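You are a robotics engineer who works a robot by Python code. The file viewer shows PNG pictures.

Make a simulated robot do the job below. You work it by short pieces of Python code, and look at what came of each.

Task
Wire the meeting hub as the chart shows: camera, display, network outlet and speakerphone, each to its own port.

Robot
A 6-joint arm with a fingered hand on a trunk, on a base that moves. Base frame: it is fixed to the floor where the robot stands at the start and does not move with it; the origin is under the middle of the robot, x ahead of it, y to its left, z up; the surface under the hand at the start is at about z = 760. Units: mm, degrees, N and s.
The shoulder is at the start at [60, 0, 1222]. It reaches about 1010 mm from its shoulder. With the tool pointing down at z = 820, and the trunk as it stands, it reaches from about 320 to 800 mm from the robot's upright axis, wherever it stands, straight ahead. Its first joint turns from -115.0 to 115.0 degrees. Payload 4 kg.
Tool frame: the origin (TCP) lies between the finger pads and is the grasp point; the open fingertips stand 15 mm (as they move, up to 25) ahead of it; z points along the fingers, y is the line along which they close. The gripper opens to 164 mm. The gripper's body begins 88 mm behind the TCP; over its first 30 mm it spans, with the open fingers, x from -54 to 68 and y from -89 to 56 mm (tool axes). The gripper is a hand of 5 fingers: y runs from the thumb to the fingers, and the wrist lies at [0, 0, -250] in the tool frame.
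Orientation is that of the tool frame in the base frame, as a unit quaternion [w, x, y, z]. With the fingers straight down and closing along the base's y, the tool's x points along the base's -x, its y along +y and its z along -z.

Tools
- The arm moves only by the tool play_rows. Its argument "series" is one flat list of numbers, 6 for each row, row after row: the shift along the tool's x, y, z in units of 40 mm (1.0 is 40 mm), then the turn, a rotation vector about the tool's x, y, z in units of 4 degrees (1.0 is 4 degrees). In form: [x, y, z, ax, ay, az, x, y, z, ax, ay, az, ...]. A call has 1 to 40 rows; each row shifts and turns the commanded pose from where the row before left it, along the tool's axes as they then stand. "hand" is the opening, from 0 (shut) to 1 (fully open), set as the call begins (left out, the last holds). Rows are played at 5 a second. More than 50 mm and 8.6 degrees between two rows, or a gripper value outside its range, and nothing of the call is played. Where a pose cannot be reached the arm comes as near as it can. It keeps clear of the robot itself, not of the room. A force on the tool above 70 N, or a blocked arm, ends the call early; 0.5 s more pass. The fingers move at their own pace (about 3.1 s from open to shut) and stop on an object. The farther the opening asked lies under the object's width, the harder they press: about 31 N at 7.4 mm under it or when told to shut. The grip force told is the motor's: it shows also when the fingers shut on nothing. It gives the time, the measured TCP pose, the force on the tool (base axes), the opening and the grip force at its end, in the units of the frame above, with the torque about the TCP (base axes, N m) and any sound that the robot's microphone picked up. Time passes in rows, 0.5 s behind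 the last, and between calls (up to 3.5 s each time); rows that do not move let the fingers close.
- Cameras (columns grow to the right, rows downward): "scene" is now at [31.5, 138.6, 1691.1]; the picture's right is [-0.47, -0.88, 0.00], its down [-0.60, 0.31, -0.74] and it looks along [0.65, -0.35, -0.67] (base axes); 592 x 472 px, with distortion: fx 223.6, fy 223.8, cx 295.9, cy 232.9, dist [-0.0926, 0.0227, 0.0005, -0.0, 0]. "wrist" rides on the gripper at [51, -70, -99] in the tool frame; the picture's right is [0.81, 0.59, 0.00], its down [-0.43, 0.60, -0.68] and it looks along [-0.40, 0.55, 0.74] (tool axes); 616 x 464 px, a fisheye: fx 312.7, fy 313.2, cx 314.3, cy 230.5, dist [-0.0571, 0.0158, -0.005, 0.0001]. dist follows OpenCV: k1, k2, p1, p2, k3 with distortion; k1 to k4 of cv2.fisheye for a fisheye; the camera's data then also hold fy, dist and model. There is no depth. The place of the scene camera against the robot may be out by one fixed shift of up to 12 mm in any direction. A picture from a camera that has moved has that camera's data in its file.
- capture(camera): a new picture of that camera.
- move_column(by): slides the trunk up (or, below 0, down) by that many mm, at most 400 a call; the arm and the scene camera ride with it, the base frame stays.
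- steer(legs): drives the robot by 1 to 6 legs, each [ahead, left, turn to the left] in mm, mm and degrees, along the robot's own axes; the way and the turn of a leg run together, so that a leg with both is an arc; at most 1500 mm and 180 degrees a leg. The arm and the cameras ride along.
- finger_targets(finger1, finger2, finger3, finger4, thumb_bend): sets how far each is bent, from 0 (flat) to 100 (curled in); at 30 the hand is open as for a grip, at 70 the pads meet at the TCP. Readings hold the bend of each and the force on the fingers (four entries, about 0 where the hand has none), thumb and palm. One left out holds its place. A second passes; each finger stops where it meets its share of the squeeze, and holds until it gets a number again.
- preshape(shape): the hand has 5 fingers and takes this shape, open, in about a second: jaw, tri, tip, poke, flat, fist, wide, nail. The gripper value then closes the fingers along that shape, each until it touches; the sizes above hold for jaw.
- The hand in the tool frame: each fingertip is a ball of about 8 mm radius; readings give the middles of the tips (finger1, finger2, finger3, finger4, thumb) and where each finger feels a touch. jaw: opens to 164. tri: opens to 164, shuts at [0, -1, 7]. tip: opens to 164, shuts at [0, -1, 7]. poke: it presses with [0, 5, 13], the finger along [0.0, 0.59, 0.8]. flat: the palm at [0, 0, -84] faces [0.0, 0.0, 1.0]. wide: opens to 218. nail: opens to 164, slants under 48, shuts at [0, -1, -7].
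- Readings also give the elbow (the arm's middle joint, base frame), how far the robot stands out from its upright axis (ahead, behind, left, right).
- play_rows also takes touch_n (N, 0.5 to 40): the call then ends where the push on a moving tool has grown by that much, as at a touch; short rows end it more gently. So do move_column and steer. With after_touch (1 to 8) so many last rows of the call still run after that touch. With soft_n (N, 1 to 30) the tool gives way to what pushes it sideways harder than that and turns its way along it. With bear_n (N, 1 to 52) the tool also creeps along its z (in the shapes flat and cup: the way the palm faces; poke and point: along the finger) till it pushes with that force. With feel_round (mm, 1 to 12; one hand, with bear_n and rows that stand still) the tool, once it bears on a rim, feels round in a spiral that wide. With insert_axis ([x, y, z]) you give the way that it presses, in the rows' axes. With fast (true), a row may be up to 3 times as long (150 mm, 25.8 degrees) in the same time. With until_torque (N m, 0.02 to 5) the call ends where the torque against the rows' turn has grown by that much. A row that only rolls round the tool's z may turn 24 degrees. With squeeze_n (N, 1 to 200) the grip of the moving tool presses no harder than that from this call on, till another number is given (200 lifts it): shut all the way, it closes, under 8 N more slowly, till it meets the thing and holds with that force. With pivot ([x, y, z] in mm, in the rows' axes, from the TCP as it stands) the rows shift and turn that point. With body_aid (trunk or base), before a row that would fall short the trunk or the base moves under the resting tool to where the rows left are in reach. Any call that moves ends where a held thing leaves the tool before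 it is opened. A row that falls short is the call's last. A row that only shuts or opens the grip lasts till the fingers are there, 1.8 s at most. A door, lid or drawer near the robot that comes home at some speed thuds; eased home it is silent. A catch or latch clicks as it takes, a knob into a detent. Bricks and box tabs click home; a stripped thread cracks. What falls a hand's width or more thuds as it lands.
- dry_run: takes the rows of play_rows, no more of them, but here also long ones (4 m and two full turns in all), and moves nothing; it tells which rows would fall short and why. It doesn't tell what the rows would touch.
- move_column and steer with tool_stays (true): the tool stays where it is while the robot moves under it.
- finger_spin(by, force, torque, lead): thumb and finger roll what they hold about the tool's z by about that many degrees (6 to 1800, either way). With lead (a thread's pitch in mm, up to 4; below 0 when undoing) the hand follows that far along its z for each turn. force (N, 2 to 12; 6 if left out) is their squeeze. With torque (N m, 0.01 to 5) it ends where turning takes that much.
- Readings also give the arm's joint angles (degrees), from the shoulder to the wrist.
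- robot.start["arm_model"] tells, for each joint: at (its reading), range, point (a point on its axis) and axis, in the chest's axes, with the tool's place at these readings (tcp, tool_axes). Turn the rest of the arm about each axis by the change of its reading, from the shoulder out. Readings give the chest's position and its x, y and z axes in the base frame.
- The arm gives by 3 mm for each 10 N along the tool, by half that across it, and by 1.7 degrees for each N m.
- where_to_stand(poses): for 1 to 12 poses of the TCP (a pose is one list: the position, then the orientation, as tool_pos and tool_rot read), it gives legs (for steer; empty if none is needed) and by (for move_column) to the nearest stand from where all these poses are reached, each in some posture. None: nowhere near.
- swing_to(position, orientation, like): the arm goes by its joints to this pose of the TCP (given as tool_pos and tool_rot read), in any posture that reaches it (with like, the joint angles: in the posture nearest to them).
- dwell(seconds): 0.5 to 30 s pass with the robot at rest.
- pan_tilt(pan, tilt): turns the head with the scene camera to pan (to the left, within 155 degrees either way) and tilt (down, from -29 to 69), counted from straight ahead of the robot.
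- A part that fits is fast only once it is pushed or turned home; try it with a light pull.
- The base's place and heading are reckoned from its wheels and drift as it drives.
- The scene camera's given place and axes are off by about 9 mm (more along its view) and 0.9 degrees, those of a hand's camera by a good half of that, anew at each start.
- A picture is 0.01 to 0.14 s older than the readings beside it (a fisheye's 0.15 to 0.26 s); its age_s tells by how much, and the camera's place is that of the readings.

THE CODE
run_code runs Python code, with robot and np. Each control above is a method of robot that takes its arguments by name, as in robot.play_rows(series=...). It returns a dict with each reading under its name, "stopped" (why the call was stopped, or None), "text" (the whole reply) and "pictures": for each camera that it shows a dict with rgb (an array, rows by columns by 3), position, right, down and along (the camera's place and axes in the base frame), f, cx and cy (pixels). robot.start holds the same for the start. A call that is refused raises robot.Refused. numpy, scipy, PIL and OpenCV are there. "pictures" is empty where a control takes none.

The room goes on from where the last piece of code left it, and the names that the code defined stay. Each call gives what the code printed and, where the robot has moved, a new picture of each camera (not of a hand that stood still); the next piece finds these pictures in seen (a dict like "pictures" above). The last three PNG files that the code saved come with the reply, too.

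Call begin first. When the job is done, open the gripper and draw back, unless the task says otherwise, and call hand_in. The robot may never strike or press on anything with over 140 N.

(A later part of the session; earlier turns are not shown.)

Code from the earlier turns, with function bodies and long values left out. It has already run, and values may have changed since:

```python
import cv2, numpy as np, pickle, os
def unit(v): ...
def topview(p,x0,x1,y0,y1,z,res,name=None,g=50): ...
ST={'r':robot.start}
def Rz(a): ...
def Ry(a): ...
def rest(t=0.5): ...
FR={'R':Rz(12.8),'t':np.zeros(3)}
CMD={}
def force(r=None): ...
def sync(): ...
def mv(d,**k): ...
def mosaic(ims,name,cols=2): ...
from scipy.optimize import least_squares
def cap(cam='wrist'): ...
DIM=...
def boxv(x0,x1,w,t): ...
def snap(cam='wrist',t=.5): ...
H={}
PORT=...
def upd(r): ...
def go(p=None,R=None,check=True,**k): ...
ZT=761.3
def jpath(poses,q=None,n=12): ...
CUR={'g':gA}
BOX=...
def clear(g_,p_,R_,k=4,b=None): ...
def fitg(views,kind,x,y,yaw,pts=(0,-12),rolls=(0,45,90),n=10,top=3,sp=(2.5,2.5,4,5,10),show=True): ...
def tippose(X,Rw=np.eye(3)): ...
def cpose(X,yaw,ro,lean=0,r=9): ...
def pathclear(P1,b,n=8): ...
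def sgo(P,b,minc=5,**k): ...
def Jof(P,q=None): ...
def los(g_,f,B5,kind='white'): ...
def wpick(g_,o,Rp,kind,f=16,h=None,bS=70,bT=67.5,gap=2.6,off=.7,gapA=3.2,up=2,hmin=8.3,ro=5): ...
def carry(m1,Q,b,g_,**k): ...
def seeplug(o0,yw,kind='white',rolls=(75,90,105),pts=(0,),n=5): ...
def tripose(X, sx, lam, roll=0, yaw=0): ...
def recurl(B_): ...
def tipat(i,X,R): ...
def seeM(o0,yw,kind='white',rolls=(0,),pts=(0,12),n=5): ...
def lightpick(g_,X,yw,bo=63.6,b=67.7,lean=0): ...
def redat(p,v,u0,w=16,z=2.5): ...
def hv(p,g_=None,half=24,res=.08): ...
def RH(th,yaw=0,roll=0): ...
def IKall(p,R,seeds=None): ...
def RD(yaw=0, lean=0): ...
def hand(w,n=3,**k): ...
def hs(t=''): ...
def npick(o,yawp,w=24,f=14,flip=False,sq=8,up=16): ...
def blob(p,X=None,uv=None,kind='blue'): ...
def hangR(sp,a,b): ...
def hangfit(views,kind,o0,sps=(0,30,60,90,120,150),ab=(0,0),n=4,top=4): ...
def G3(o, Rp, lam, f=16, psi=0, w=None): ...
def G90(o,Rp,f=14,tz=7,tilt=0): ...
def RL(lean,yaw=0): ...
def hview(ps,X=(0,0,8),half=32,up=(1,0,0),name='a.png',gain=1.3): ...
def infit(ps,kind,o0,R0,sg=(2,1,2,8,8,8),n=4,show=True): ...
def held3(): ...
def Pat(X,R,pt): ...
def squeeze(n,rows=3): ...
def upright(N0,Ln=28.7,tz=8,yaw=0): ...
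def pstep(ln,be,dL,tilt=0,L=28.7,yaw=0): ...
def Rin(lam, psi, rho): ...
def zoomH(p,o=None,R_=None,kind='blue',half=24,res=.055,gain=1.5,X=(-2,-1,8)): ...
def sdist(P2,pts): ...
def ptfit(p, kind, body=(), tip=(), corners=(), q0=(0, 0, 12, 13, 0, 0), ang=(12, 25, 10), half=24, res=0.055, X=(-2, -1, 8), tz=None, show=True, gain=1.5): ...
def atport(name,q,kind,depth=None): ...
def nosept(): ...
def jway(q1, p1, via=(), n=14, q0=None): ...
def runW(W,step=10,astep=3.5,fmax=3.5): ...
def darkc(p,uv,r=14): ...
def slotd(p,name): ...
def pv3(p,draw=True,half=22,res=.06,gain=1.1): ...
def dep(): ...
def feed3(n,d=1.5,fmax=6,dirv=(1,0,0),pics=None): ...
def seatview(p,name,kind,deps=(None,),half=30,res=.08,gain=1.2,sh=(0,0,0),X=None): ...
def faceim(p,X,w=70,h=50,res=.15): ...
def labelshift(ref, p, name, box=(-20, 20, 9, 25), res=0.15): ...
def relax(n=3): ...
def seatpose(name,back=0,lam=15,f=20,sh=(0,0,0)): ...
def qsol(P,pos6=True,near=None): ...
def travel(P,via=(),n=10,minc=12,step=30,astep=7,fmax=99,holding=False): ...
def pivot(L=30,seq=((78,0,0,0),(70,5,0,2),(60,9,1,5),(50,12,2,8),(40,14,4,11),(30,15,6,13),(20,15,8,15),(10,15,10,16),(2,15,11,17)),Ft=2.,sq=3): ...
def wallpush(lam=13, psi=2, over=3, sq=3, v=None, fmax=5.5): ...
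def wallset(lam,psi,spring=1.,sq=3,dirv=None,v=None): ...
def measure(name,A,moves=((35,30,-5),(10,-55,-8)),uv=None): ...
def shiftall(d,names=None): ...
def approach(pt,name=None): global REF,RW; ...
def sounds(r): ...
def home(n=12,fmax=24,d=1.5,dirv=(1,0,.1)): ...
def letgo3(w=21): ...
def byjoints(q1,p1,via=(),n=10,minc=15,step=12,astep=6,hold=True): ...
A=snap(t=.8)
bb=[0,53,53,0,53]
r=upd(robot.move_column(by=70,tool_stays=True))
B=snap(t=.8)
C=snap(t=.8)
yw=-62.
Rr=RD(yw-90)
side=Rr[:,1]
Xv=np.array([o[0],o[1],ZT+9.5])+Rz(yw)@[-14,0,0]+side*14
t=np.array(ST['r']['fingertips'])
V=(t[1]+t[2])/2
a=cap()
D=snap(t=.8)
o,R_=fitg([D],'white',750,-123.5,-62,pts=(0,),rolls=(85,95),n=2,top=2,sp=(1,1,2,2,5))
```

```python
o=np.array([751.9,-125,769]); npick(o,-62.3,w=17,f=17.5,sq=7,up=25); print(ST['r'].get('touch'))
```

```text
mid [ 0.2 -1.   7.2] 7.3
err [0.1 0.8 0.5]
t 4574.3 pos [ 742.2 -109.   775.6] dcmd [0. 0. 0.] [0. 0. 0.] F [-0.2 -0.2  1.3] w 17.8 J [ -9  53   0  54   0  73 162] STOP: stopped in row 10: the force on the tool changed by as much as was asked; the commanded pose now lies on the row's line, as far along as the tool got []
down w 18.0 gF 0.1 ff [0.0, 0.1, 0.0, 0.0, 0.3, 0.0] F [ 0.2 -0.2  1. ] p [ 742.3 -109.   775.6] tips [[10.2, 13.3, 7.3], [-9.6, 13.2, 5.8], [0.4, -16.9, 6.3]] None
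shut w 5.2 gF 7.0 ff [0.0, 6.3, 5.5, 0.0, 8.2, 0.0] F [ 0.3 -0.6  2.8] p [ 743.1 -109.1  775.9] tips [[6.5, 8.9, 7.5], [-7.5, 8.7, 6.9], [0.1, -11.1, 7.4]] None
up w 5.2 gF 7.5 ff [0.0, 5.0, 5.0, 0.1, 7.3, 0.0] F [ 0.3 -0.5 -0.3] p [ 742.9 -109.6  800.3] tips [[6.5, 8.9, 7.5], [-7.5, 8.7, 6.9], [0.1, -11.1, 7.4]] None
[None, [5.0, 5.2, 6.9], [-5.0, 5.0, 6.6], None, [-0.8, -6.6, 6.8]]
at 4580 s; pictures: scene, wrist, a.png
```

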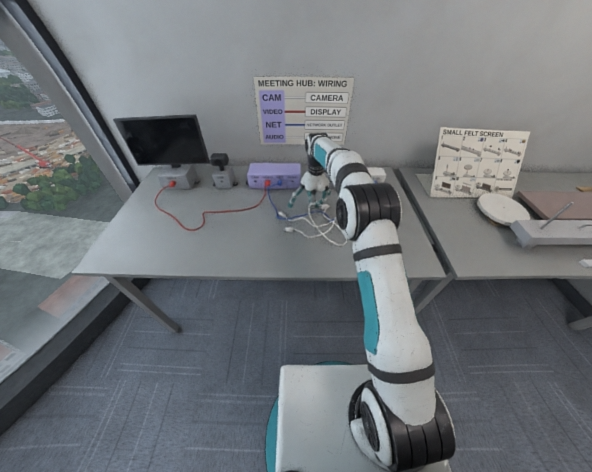

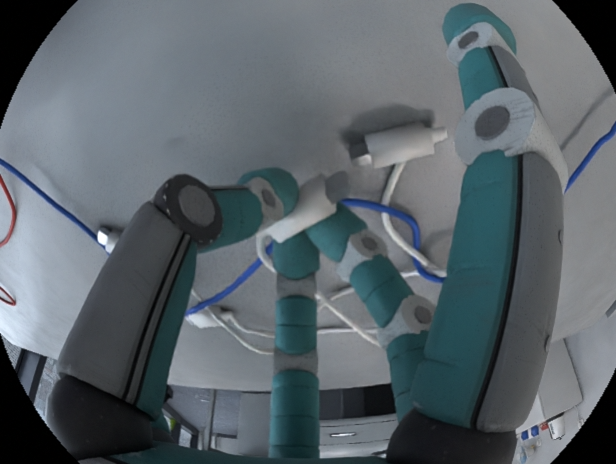

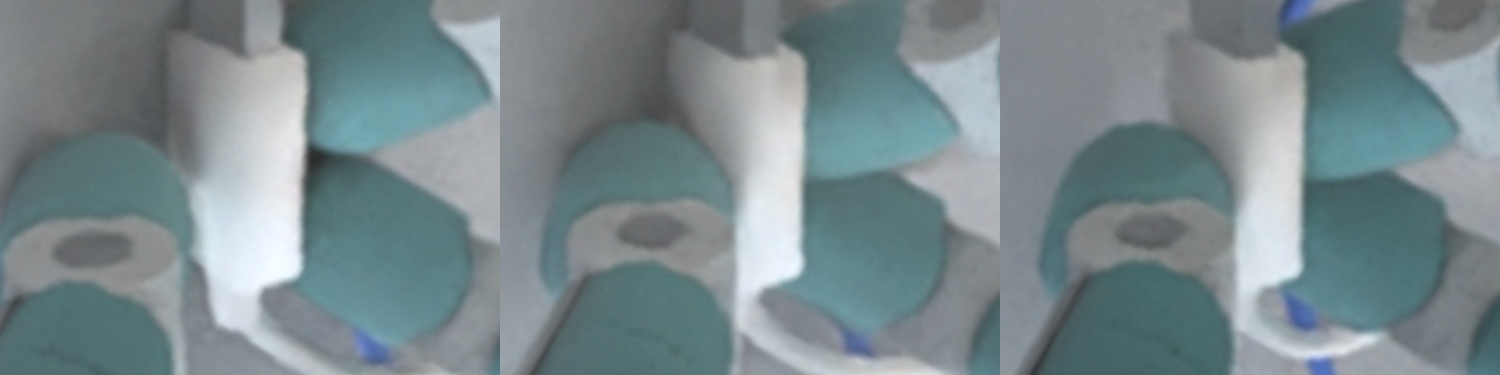

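```python
bb=[27,70,70,27,70]; H['kind']='white'
for X,yw in (((690,-100,850),-110),((620,-40,860),-50),((560,40,860),10),((500,110,840),70)): sgo((np.array(X,float),RD(yw,0)),bb,step=12,astep=6)
hs(); a=cap(); r=upd(robot.move_column(by=-70,tool_stays=True)); rest(.8); sync(); assert held3()
jpath([Pat([433,130,768],RL(86),[26.5,-1,7])])
upright([434,130],Ln=26.5,tz=7); mosaic([a['rgb']],'a.png',1)
```

```text
clr (30.7, 'desk', 'f5.tip')
clr (75.0, 'desk', 'f2.tip')
clr (83.7, 'desk', 'f2.tip')
clr (63.7, 'desk', 'f2.tip')
 w 5.1 gF 7.0 ff [0.1, 5.0, 5.0, 0.0, 7.4, 0.1] F [ 0.  -0.5  0.3] p [499.7 107.7 840.5] tips [[6.5, 8.9, 7.5], [-7.5, 8.7, 6.9], [0.1, -11.1, 7.4]] None
[ -69.   24.    0.  133. -108.   78.   68.]  J7 -31.0 68.0 min|J6| 46.0 J4max 133.0
clr (34.5, 'desk', 'f2.tip')
clr (28.1, 'desk', 'f2.tip')
clr (12.8, 'desk', 'f1.tip')
clr (11.7, 'desk', 'f2.2')
t 4602.0 pos [428.1 131.6 785.6] dcmd [0. 0. 0.] [0. 0. 0.] F [ 0.2 -0.9  0.4] w 5.4 J [ -69   26    0  132 -108   79   69] STOP: stopped in row 8: the force on the tool changed by as much as was asked; the commanded pose now lies on the row's line, as far along as the tool got []
down w 5.4 gF 6.9 ff [0.1, 6.5, 5.3, 0.0, 8.7, 0.0] F [-0.3 -0.7  0.6] p [428.1 131.6 785.7] tips [[5.9, 9.0, 7.1], [-7.5, 8.7, 6.9], [0.1, -11.1, 7.4]] None
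nose [433.2 130.5 758.8]
at 4603 s; pictures: scene, wrist, a.png
```

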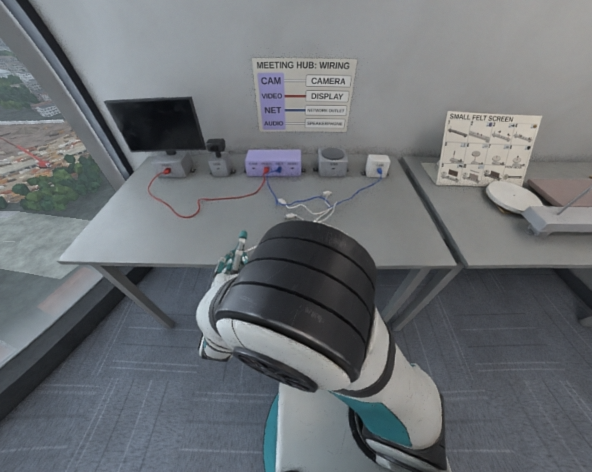

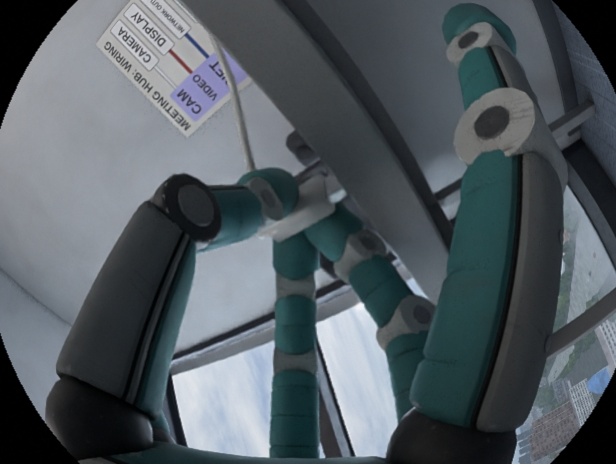

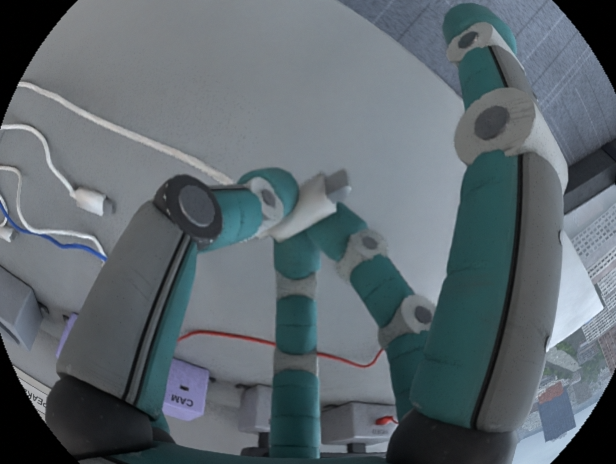

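```python
rest(.5); hs()
pivot(L=24,seq=((78,0,0,0),(70,5,0,0),(60,10,0,2),(50,14,1,4),(40,16,3,6),(30,18,5,8),(20,18,7,10)),Ft=1.8,sq=2.5)
mv([0,0,3],step=1,show=False); squeeze(7,4); mv([5,0,35],step=5,show=False); a=snap(t=.8); hs(); print(ST['r'].get('touch')); mosaic([zoomH(a,half=32,res=.075,gain=1.1)[0]],'a.png',1)
```

```text
 w 5.4 gF 6.5 ff [0.0, 6.5, 5.3, 0.0, 8.6, 0.0] F [-0.2 -0.4  0.5] p [428.1 131.6 785.7] tips [[5.9, 9.0, 7.1], [-7.5, 8.7, 6.9], [0.1, -11.1, 7.4]] None
78 dL 1.0 F [ 0.6 -0.3  1.7] [0.0, 3.0, 2.8, 0.0, 4.0] 3.9
70 dL 1.3 F [ 0.4 -1.1  3.6] [0.0, 2.6, 3.1, 0.1, 4.7] 3.9
60 dL 0.8 F [ 0.1 -0.2  1.6] [0.0, 3.1, 2.9, 0.0, 4.2] 4.2
50 dL 1.2 F [ 0.2 -0.1  1.3] [0.0, 3.2, 3.0, 0.0, 4.4] 4.2
40 dL 1.6 F [ 0.1 -0.5  1. ] [0.1, 3.5, 2.8, 0.0, 4.4] 5.3
30 dL 2.2 F [-0.3 -0.5 -0.1] [0.0, 2.9, 2.7, 0.0, 3.8] 5.2
20 dL 3.2 F [ 0.2 -0.2 -0.1] [0.0, 2.9, 2.9, 0.0, 4.0] 5.5
 w 4.7 gF 6.7 ff [0.0, 5.4, 5.4, 0.1, 7.6, 0.1] F [ 0.4 -0.4 -0.4] p [431.4 134.1 827.1] tips [[6.1, 9.7, 6.9], [-6.9, 8.6, 6.8], [0.1, -12.1, 7.4]] None
[None, [5.3, 5.4, 6.9], [-4.7, 4.5, 7.0], None, [0.3, -5.8, 6.9]]
at 4624 s; pictures: scene, wrist, b.png, a.png
```

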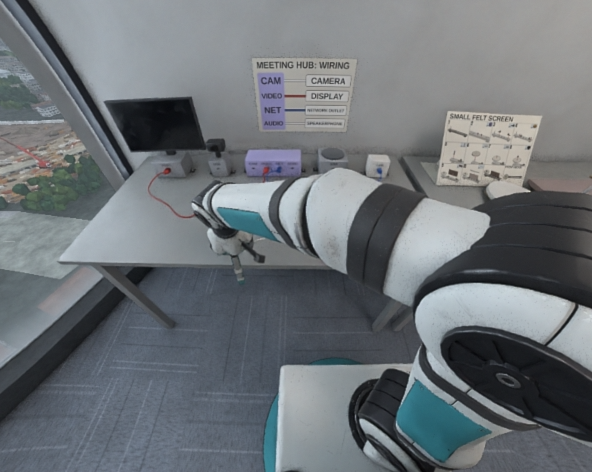

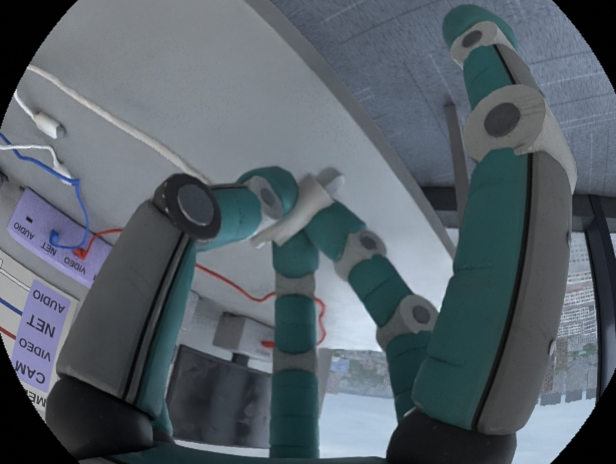

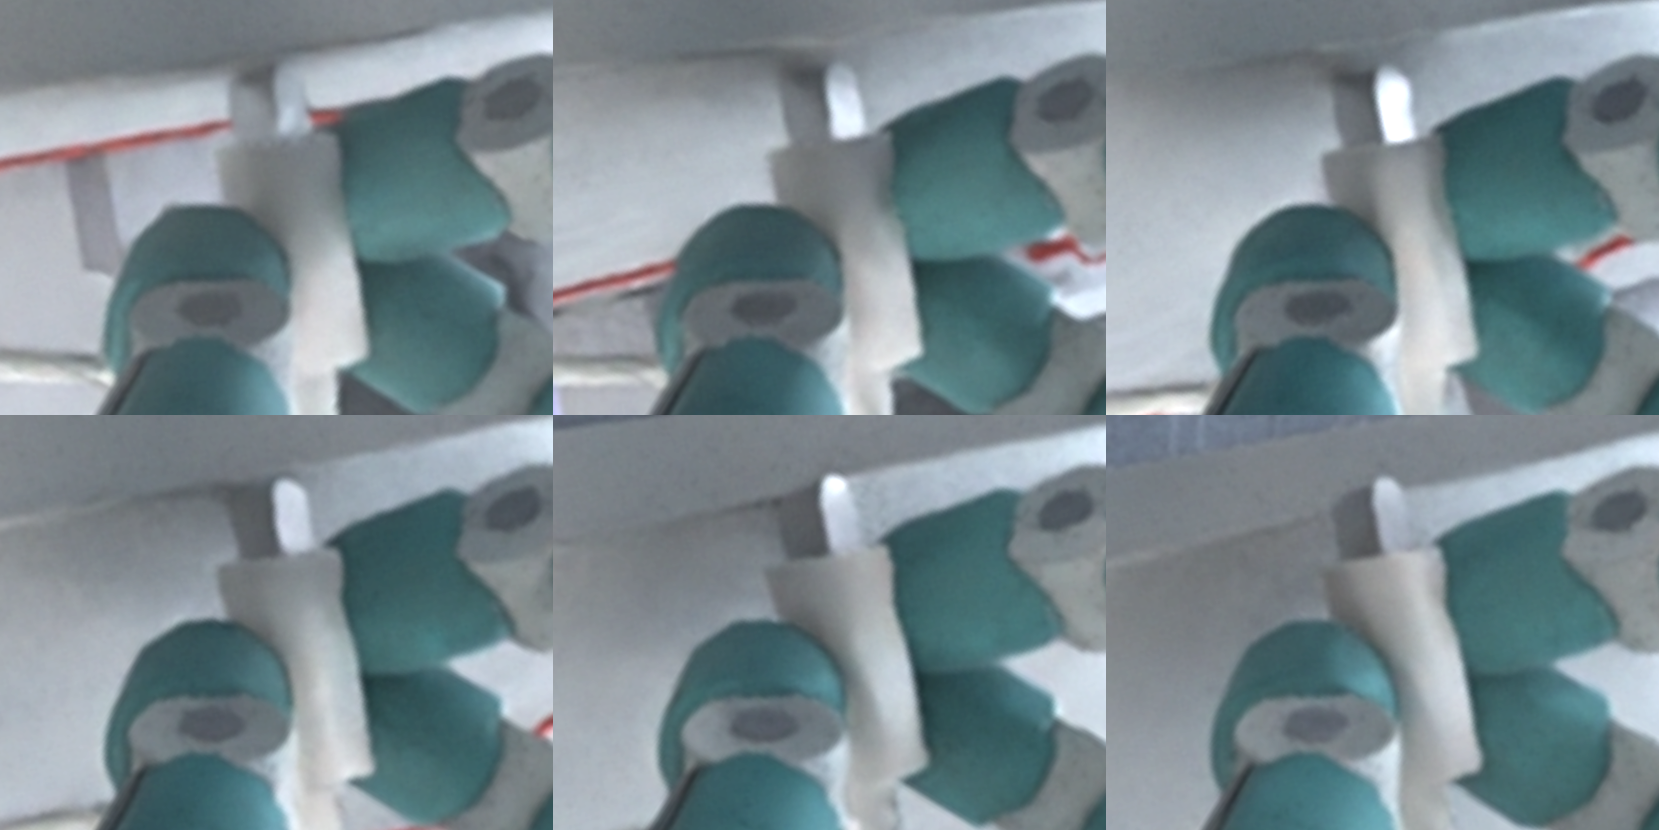

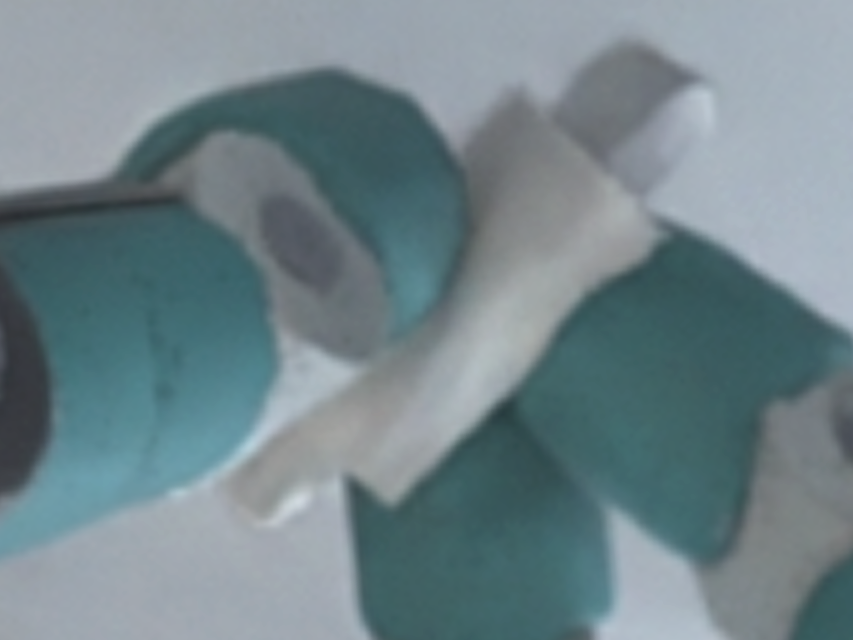

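```python
def pivot2(N,L,done=0,Ft=3.2,sq=1.5,end=-6,ga=18):
    # done: how far the plug has already turned from tool x toward tool z
    t=np.array(ST['r']['fingertips']); GC=((t[1]+t[2])/2+t[4])/2; NP=GC+L*np.array([np.cos(np.radians(done)),0,np.sin(np.radians(done))]); l0=86
    for ln,z in ((35,790),(60,778),(l0,769)): sgo(Pat([N[0],N[1],z],RL(ln),NP),bb,step=6,astep=4,minc=3)
    squeeze(sq); mv([0,0,-14],step=1,touch_n=1.5,show=False); rest(.6); hs('down'); b0=l0-90+done; G0=CMD['p']+CMD['R']@GC; N0=G0-L*np.array([-np.sin(np.radians(b0)),0,np.cos(np.radians(b0))]); print('N0',N0.round(1)); dL=1.3; pics=[]
    seq=[(l0,b,0,0) for b in np.arange(b0+5,38,7)]+[(ln,40,0,ga*f) for ln,f in ((80,.2),(70,.5),(60,.75),(50,1),(42,1),(40+end,1))]
    for ln,be,tl,g_ in seq:
        d=unit(np.array([-np.tan(np.radians(be)),np.tan(np.radians(g_))/np.cos(np.radians(be)),1.])); P=Pat(N0+d*(L-dL),RL(ln),GC); c=clear(None,*P,k=1,b=bb)[0]
        if c[0]<-1.5: print('close',c); break
        go(*P,step=1.5,astep=2,show=False); rest(.5); F=force()
        print(ln,round(be),'dL',round(dL,1),'F',F.round(1),ST['r']['finger forces'][:5],ST['r']['grip_width'],c[0]); pics.append(cap()); dL+=np.clip(((Ft if be<39 else 2.2)-F[2])*.35,-.7,.8)+.15
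        if ST['r']['finger forces'][4]<.6: print('lost'); break
    hview(pics[-9:],X=(5,0,14),half=30,name='b.png',gain=1.1)
    mv([0,0,3],step=1,show=False); squeeze(7,4); mv([5,0,35],step=5,show=False); a=snap(t=.8); hs(); print(ST['r'].get('touch')); mosaic([zoomH(a,half=32,res=.075,gain=1.1)[0]],'a.png',1); return a
a=pivot2([439,130],24,done=20)
```

```text
clr (32.1, 'desk', 'f1.tip')
clr (15.1, 'desk', 'f1.tip')
clr (10.0, 'desk', 'f2.2')
t 4632.3 pos [426.8 129.9 785.1] dcmd [0. 0. 0.] [0. 0. 0.] F [-0.6  0.1  0.5] w 3.3 J [ -70   26    0  133 -108   79   69] STOP: stopped in row 10: the force on the tool changed by as much as was asked; the commanded pose now lies on the row's line, as far along as the tool got []
down w 3.3 gF 1.5 ff [0.1, 3.2, 2.9, 0.0, 3.6, 0.0] F [0.1 0.2 0.6] p [426.8 129.9 785.1] tips [[7.6, 9.2, 8.3], [-7.8, 8.9, 8.4], [0.3, -12.3, 8.2]] None
N0 [440.6 128.5 761.7]
86 21 dL 1.3 F [ 0.1 -0.2  2.7] [0.0, 2.8, 2.9, 0.0, 3.5] 3.3 1.6
86 28 dL 1.6 F [-0.1 -0.6  3.5] [0.0, 3.0, 3.0, 0.0, 3.7] 3.3 1.5
86 35 dL 1.7 F [-0.4 -0.7  2.8] [0.0, 2.8, 2.8, 0.0, 3.9] 3.3 0.9
80 40 dL 1.9 F [-0.6 -1.3  2.8] [0.0, 2.5, 3.0, 0.0, 4.2] 3.3 2.1
70 40 dL 1.9 F [-0.1 -0.4  1.3] [0.0, 2.7, 2.5, 0.1, 3.7] 3.3 3.4
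60 40 dL 2.3 F [-0.5 -1.4  1.9] [0.1, 2.3, 2.6, 0.1, 4.2] 3.7 4.2
50 40 dL 2.6 F [-0.7 -1.2  1.9] [0.1, 2.3, 2.6, 0.0, 3.8] 3.7 4.2
42 40 dL 2.8 F [-0.1 -0.1  2. ] [0.0, 1.5, 2.8, 0.0, 3.0] 3.7 4.5
34 40 dL 3.1 F [ 0.  -0.2  1.7] [0.0, 0.0, 2.9, 0.0, 2.8] 3.7 4.9
 w 4.5 gF 4.4 ff [0.1, 2.3, 4.3, 0.0, 4.7, 0.0] F [ 0.2 -0.1 -0.2] p [427.7 136.8 819.4] tips [[6.5, 8.7, 7.3], [-8.0, 9.4, 7.4], [-0.5, -10.0, 7.9]] None
[None, [0.1, 5.8, 7.3], [-4.7, 4.3, 7.1], None, [-1.5, -5.0, 7.1]]
at 4652 s; pictures: scene, wrist, b.png, a.png
```

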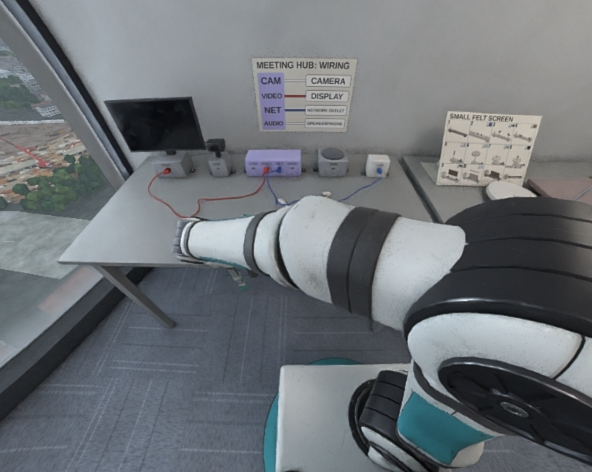

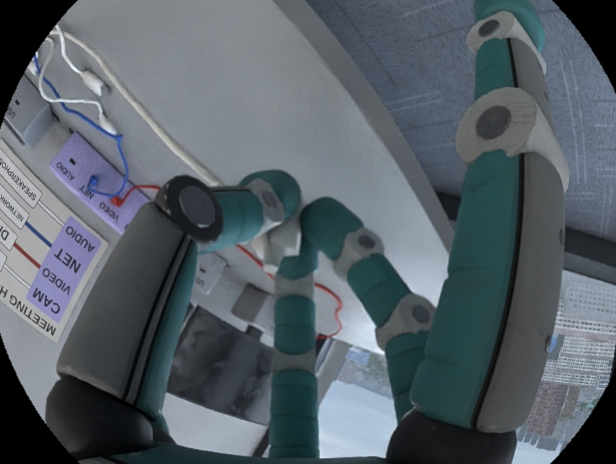

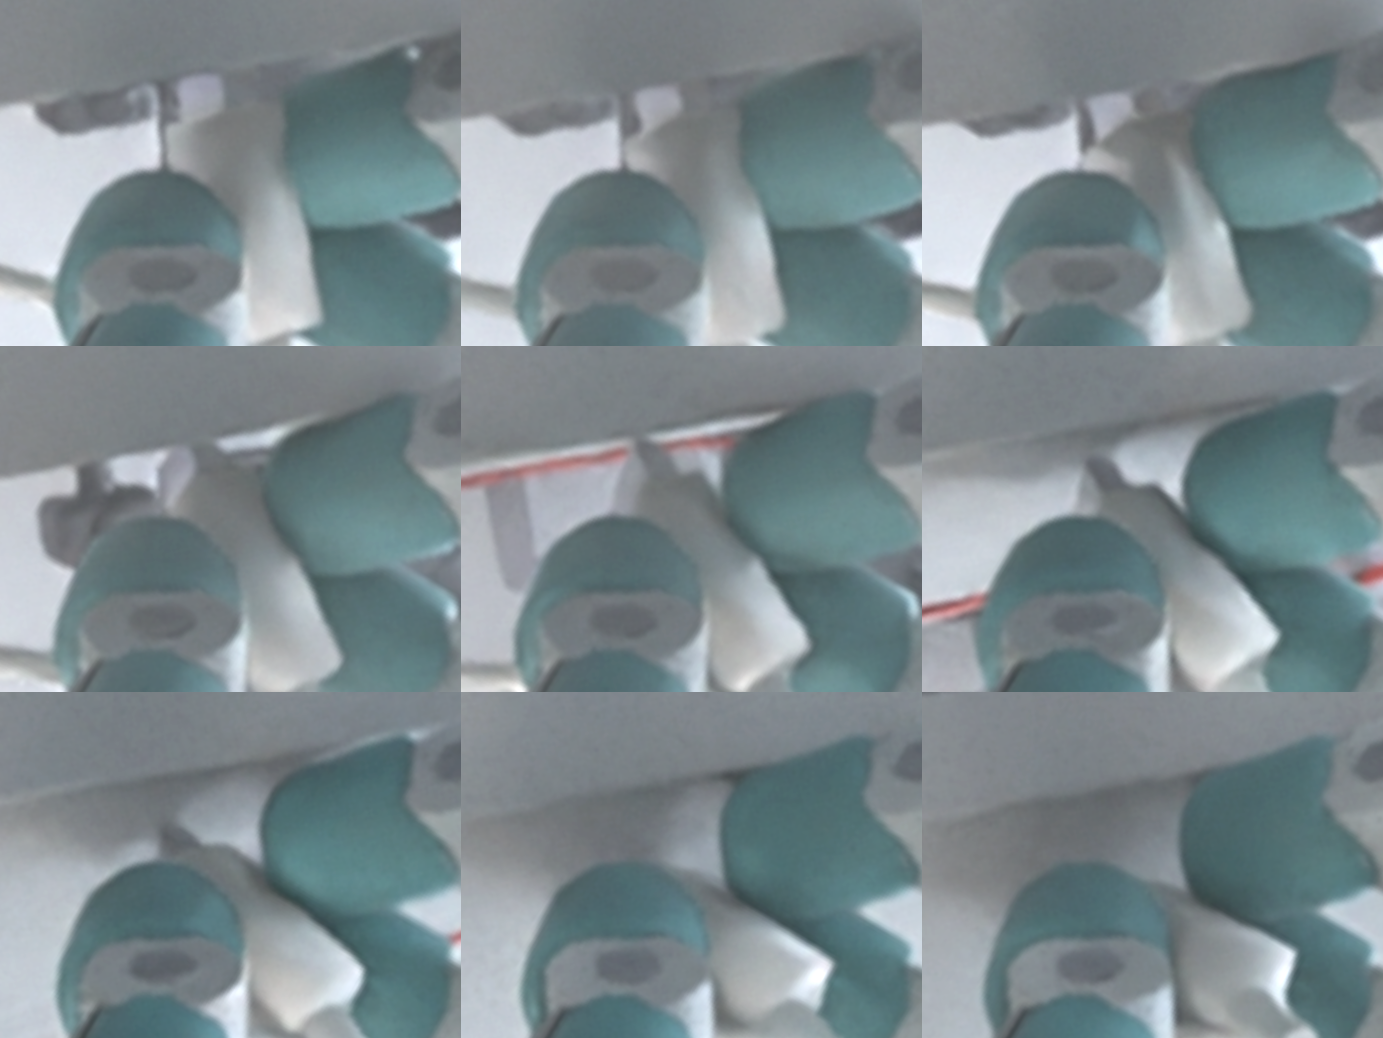

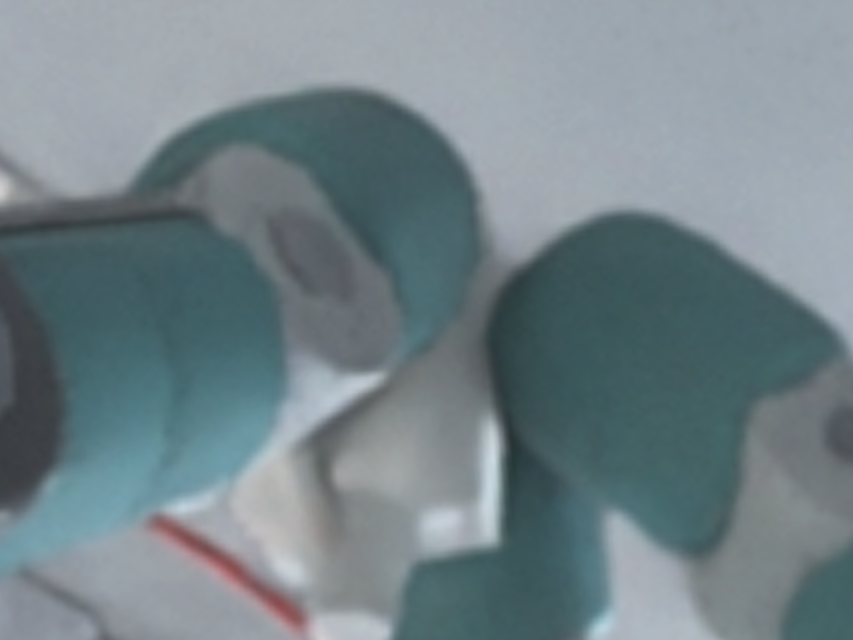

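```python
squeeze(12,3); b=snap(t=.8); hs(); print(ST['r'].get('touch'))
ptfit(a,'white',body=[(501,430),(503,500),(420,562),(470,552),(492,240)],corners=[((-1,-1,-1),(501,546)),((-1,0,0),(372,522))],q0=(-4,0,11,8,2,15),half=32,res=.075,gain=1.6,ang=(7,12,8))
mosaic([zoomH(b,kind='white',half=32,res=.075,gain=1.7)[0]],'b.png',1)
```

```text
w 3.4 gF 8.2 ff [0.1, 3.8, 6.0, 0.0, 7.7, 0.0] F [ 0.3 -0.5 -0.3] p [427.7 136.8 819.4] tips [[6.3, 7.1, 5.8], [-8.3, 8.4, 7.8], [0.5, -9.0, 6.4]] None
[None, [-0.5, 5.0, 7.5], [-5.0, 3.9, 6.7], None, [-2.3, -3.6, 6.7]]
q [-5.4 -0.5 11.4  3.1  4.2 21.6] sd [0.7 0.7 1.1 4.1 1.2 4.5] res [-0.4  0.4  0.2  0.2  0.  -0.1 -0.2  0.4  0.9 -0.  -0.3 -0.4  0.1 -0.7  0.2  0.8] tip [-3.8 -1.6 26.9]
at 4654 s; pictures: scene, wrist, a.png, b.png
```

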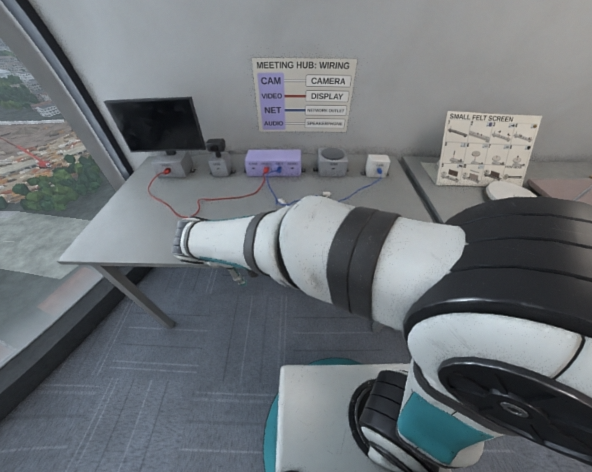

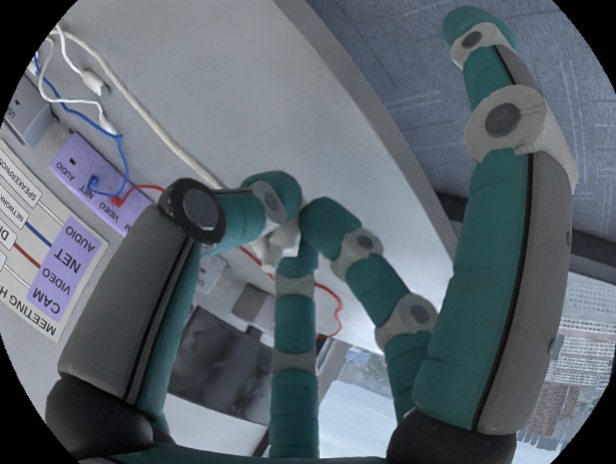

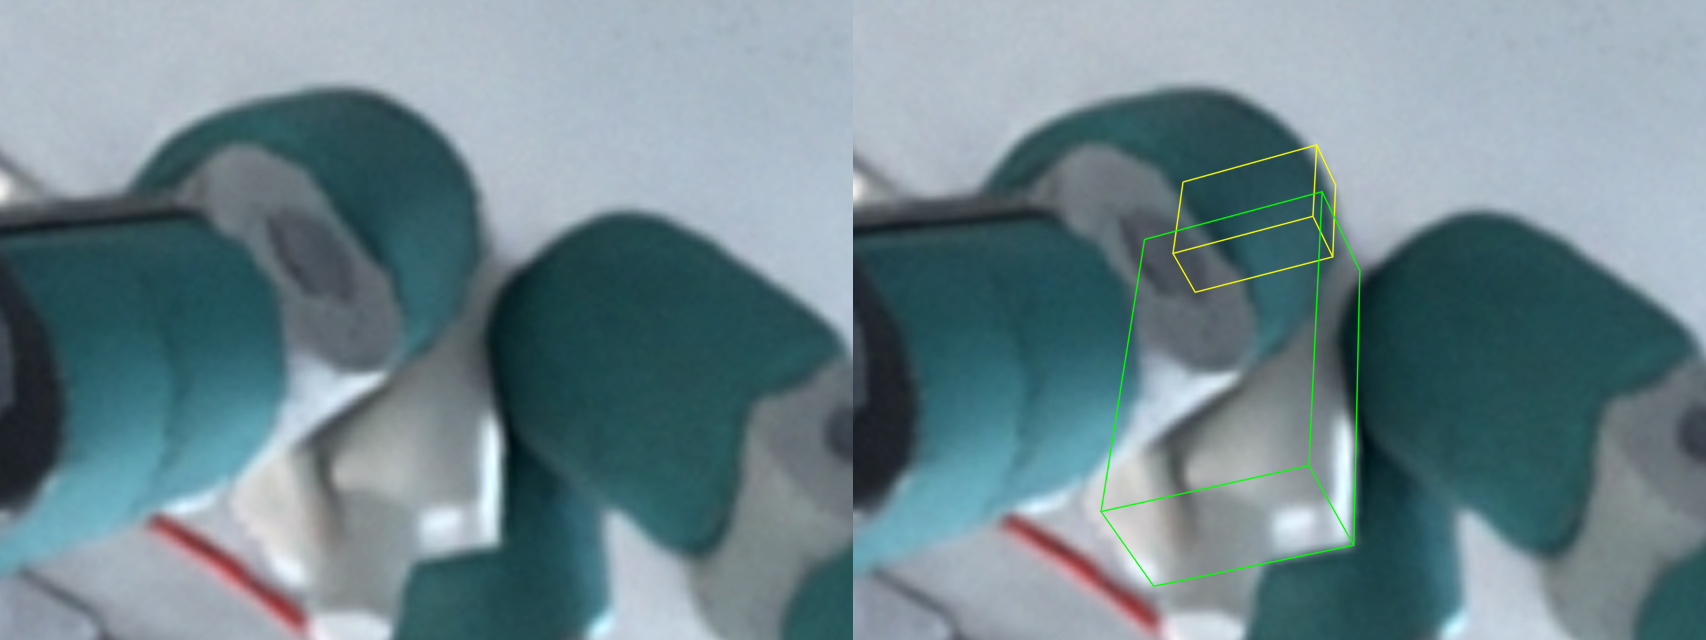

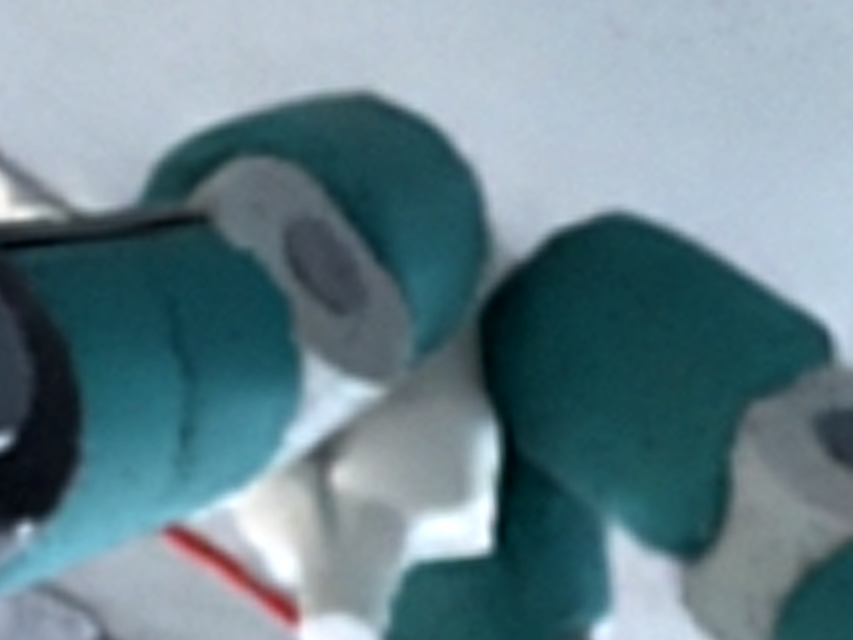

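```python
def toport(name,mid,pt=4,off=(-100,0,40)):
    CUR['port']=name; P=tippose(PORT[name]+off,Ry(pt)); S=IKall(*P,seeds=([-20,40,0,80,50,-36,120],)); F=IKall(*tippose(PORT[name]+[8,0,0],Ry(pt)),seeds=([-20,40,0,80,50,-36,120],)); print(S,F); q1=S[0][1]
    if not byjoints([0,66,40],mid,n=6): return
    if not byjoints([q1[4]*.6,62,q1[6]-10],np.array(mid)+[20,0,0],n=5): return
    byjoints(q1[4:],P[0],via=[(P[0][0]-80,(P[0][1]+mid[1])/2,895)],n=14,step=12,astep=4); A=snap(t=.8); hs(); return A
bb=list(ST['r']['bend']); A=toport('AUDIO',[560,20,890])
```

```text
[(29, array([-20.,  28.,   0., 110.,  24., -43., 143.]))] [(28, array([-17.,  45.,   0.,  88.,  21., -37., 144.]))]
J [-25.  14.   0.  90.  -0.  66.  40.]
J [-19.  14.   0.  90.  14.  63. 133.]
J [-20.  28.   0. 110.  24. -43. 143.]
 w 3.5 gF 8.4 ff [0.0, 3.1, 6.4, 0.0, 7.8, 0.0] F [-0.1 -0.2  0.1] p [759.5 -27.2 848.7] tips [[4.4, 6.4, 6.6], [-6.7, 9.5, 8.0], [0.5, -9.0, 6.4]] None
at 4681 s; pictures: scene, wrist
```

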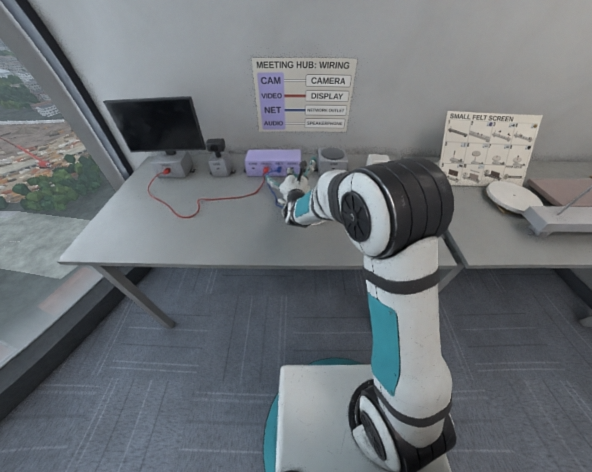

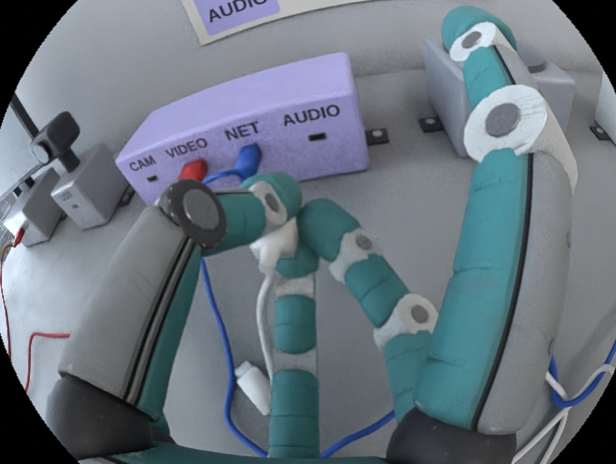

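```python
squeeze(20,4); X=measure('AUDIO',A,moves=((30,25,-5),(8,-35,-4)),uv=(318,137)); a=cap(); hs(); print(ST['r'].get('touch'))
mosaic([zoomH(a,kind='white',half=32,res=.075,gain=1.0)[0],zoomH(a,H['o'],H['R'],'white',half=32,res=.075,gain=1.0)[0]],'a.png',2)
```

```text
clr (33.2, 'desk', 'f3.0')
clr (30.6, 'desk', 'f3.0')
AUDIO [888.1 -22.  803.7] [[1.2, -0.4], [-0.4, 1.6], [-1.0, -1.2]] was [886.  -22.7 804.8]
 w 3.6 gF 14.4 ff [0.0, 5.2, 10.1, 0.0, 12.7, 0.0] F [ 0.1 -0.   0.2] p [797.4 -39.6 838.9] tips [[5.1, 6.4, 5.0], [-6.7, 9.5, 8.0], [0.3, -7.8, 6.4]] None
[None, [-0.1, 3.0, 6.2], [-4.4, 4.4, 7.0], None, [-1.8, -3.9, 6.0]]
at 4687 s; pictures: scene, wrist, b.png, a.png
```

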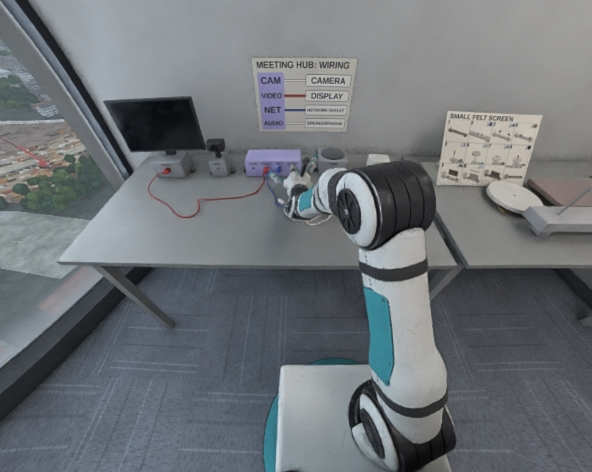

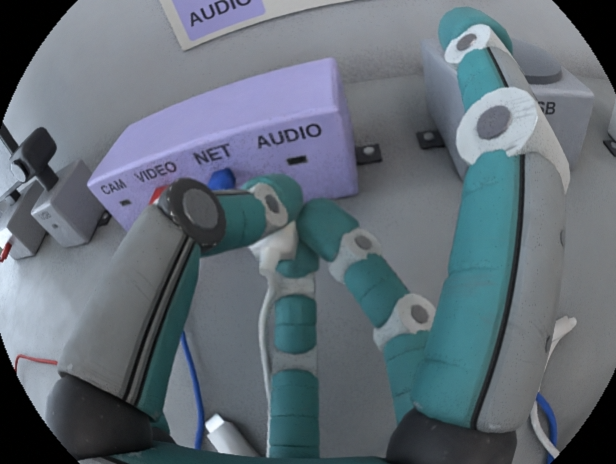

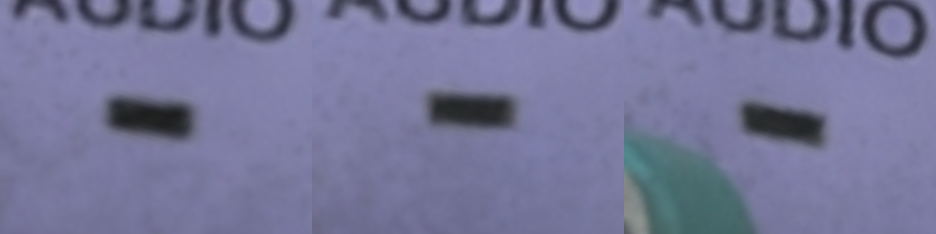

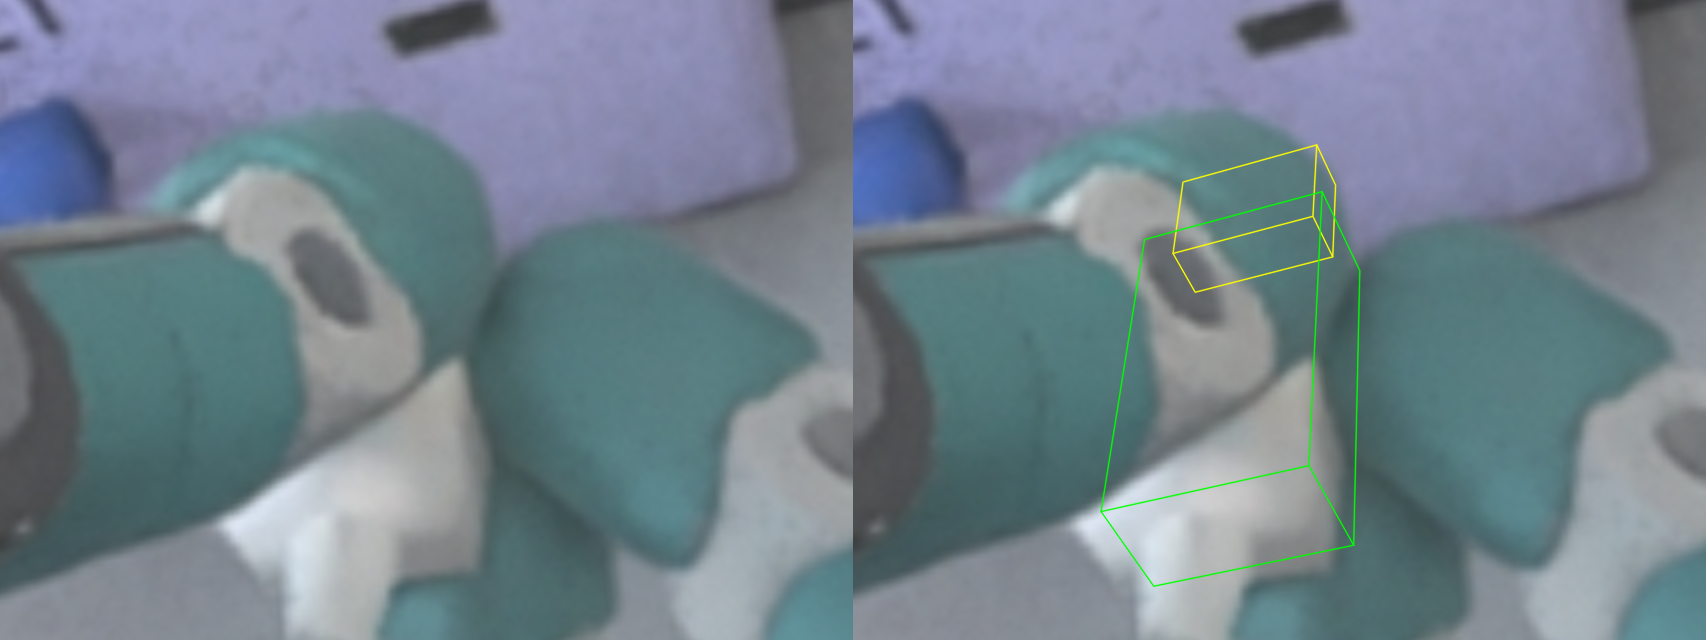

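```python
def boxd(X,o,R_,d):
    l=R_.T@(X-o)+[d['L']/2,0,0]; e=np.abs(l)-[d['L']/2,d['W']/2,d['T']/2]; return np.linalg.norm(np.maximum(e,0))+min(e.max(),0)
def ptfit2(p,kind,body=(),tip=(),corners=(),q0=None,sg=(3,1.5,1.5,6,10,6),half=32,res=.075,gain=1.0,t=None,f2=True):
    d=DIM[kind]; im,fw,bw=zoomH(p,half=half,res=res); t=np.array(ST['r']['fingertips']) if t is None else t; mid=((t[1]+t[2])/2+t[4])/2; q0=np.array(q0,float)
    def m(q):
        R_=Rin(*q[3:]); return mid+[q[0],q[1],0]+R_[:,0]*q[2],R_
    def rs(q):
        o,R_=m(q); r=[]
        if len(body): r+=list(sdist(fw(o+boxv(-d['L'],0,d['W'],d['T'])@R_.T),np.array(body,float))*res/.3)
        if len(tip): r+=list(sdist(fw(o+boxv(0,d['tl']-1,d['tw']-.8,d['tt']-.8)@R_.T),np.array(tip,float))*res/.5)
        for c,uv in corners: r+=list((fw((o+R_@(np.array(c,float)*[d['L'],d['W']/2,d['T']/2]))[None])[0]-uv)*res/.5)
        d4,d3,d2=[boxd(t[i],o,R_,d) for i in (4,2,1)]; r+=[(d4-d3+.5)/.9,(d2-5.6)/1. if f2 else 0.]
        return np.r_[r,(q-q0)/sg]
    s=least_squares(rs,q0); C=np.linalg.inv(s.jac.T@s.jac); o,R_=m(s.x); H.update(kind=kind,o=o,R=R_,q=s.x)
    print('q',s.x.round(1),'sd',np.sqrt(np.diag(C)).round(1),'res',s.fun.round(1),'tip',nosept().round(1)); mosaic([zoomH(p,o,R_,kind,half=32,res=.075,gain=gain)[0]],'a.png',1)
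ptfit2(a,'white',body=[(486,480),(482,530),(410,578),(243,560)],corners=[((-1,-1,-1),(478,568)),((-1,1,1),(218,525)),((-1,1,-1),(268,588)),((-1,0,0),(342,548))],q0=(-5.5,0,11.7,4,6,21))
for k,dv in (('CAM',167.9),('VIDEO',111.8),('NET',55.7),('AUDIO',0)): PORT[k]=np.array([887.5,-22.2+dv,804.2])
BOX['hub']=([887.5,-54,761.3],[968,176,841]); BOX['blueplug']=([850,26,797],[887,41,811]); bb=list(ST['r']['bend'])
for pt in (0,3,5,7): print(pt,clear(None,*tippose(PORT['AUDIO']+[5,0,0],Ry(pt)),k=3,b=bb))
```

```text
q [-6.2 -0.9 10.7  1.9  9.1 22. ] sd [0.5 0.4 0.6 2.7 2.3 2.7] res [ 0.3  1.1 -0.4  1.2 -1.   0.6  0.5 -0.7  0.9  1.3  0.7 -0.3 -0.3  0.3 -0.2 -0.6 -0.7 -0.3  0.3  0.2] tip [-3.3 -0.3 25.9]
0 [(-13.8, 'desk', 'f3.0'), (5.4, 'hub', 'f5.tip'), (5.6, 'redplug', 'f4.tip')]
3 [(-7.7, 'desk', 'f3.0'), (4.8, 'hub', 'f5.tip'), (5.6, 'redplug', 'f4.tip')]
5 [(-3.5, 'desk', 'f3.0'), (4.3, 'hub', 'f5.tip'), (5.6, 'redplug', 'f4.tip')]
7 [(0.6, 'desk', 'f3.0'), (3.9, 'hub', 'f5.tip'), (5.6, 'redplug', 'f4.tip')]
at 4687 s; pictures: a.png
```

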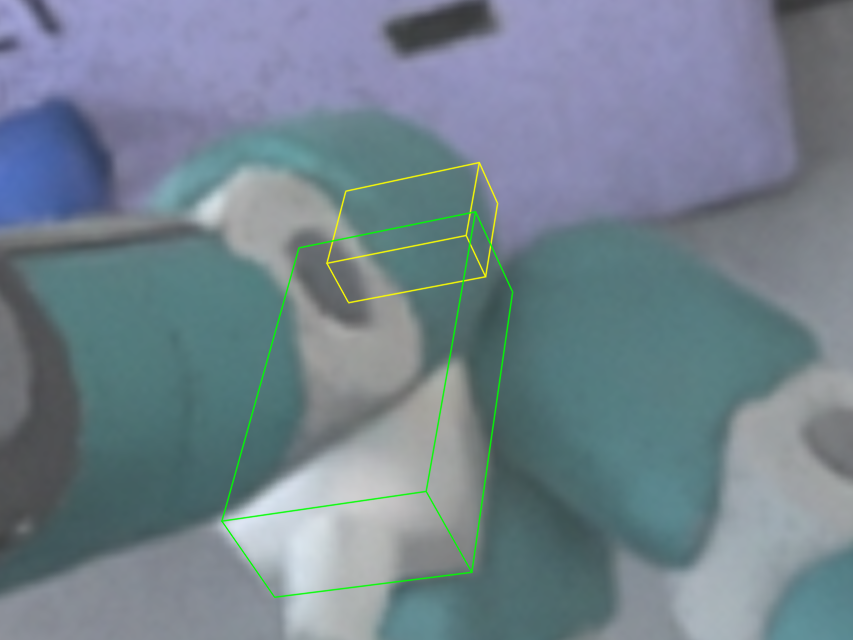

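```python
approach(7); pics=[]; feed3(8,1.3,6,pics=pics); mosaic([pv3(p,False,res=.1) for p in pics[-3:]],'a.png',3)
```

```text
clr (6.6, 'desk', 'f3.0')
slot shift [0.  0.2 1.1]
clr (1.3, 'desk', 'f3.0')
 w 3.6 gF 13.8 ff [0.1, 5.2, 10.2, 0.0, 12.5, 0.1] F [ 0.1 -0.  -0.4] p [859.  -31.3 809.6] tips [[5.1, 6.4, 5.0], [-6.7, 9.5, 8.0], [0.3, -7.8, 6.4]] None
tip [-1.5 -1.3 -0.4] F [ 0.1 -0.2 -0.2] ff [0.0, 5.2, 10.1, 0.0, 12.5] w 3.6
tip [-1.5 -2.1  0.4] F [-0.4  0.   0.1] ff [0.0, 5.0, 10.0, 0.1, 12.8] w 3.6
tip [ 0.  -2.4 -0.3] F [-2.1  0.1  0.6] ff [0.0, 6.6, 10.5, 0.0, 14.8] w 3.7
tip [ 0.4 -1.9  0.1] F [-2.8  0.1  0.9] ff [0.0, 8.2, 12.9, 0.0, 18.6] w 3.3
tip [ 1.4 -1.   0.2] F [-3.9  0.7  0.9] ff [0.0, 8.2, 13.1, 0.0, 19.1] w 3.4
tip [ 3.7 -2.7 -1.1] F [-5.7 -0.2  1.3] ff [0.1, 8.4, 13.6, 0.1, 19.9] w 3.4
tip [ 3.4 -1.2 -0.6] F [-7.6 -1.2  1.4] ff [0.0, 9.1, 14.1, 0.0, 20.3] w 3.7
at 4701 s; pictures: scene, wrist, b.png, a.png
```

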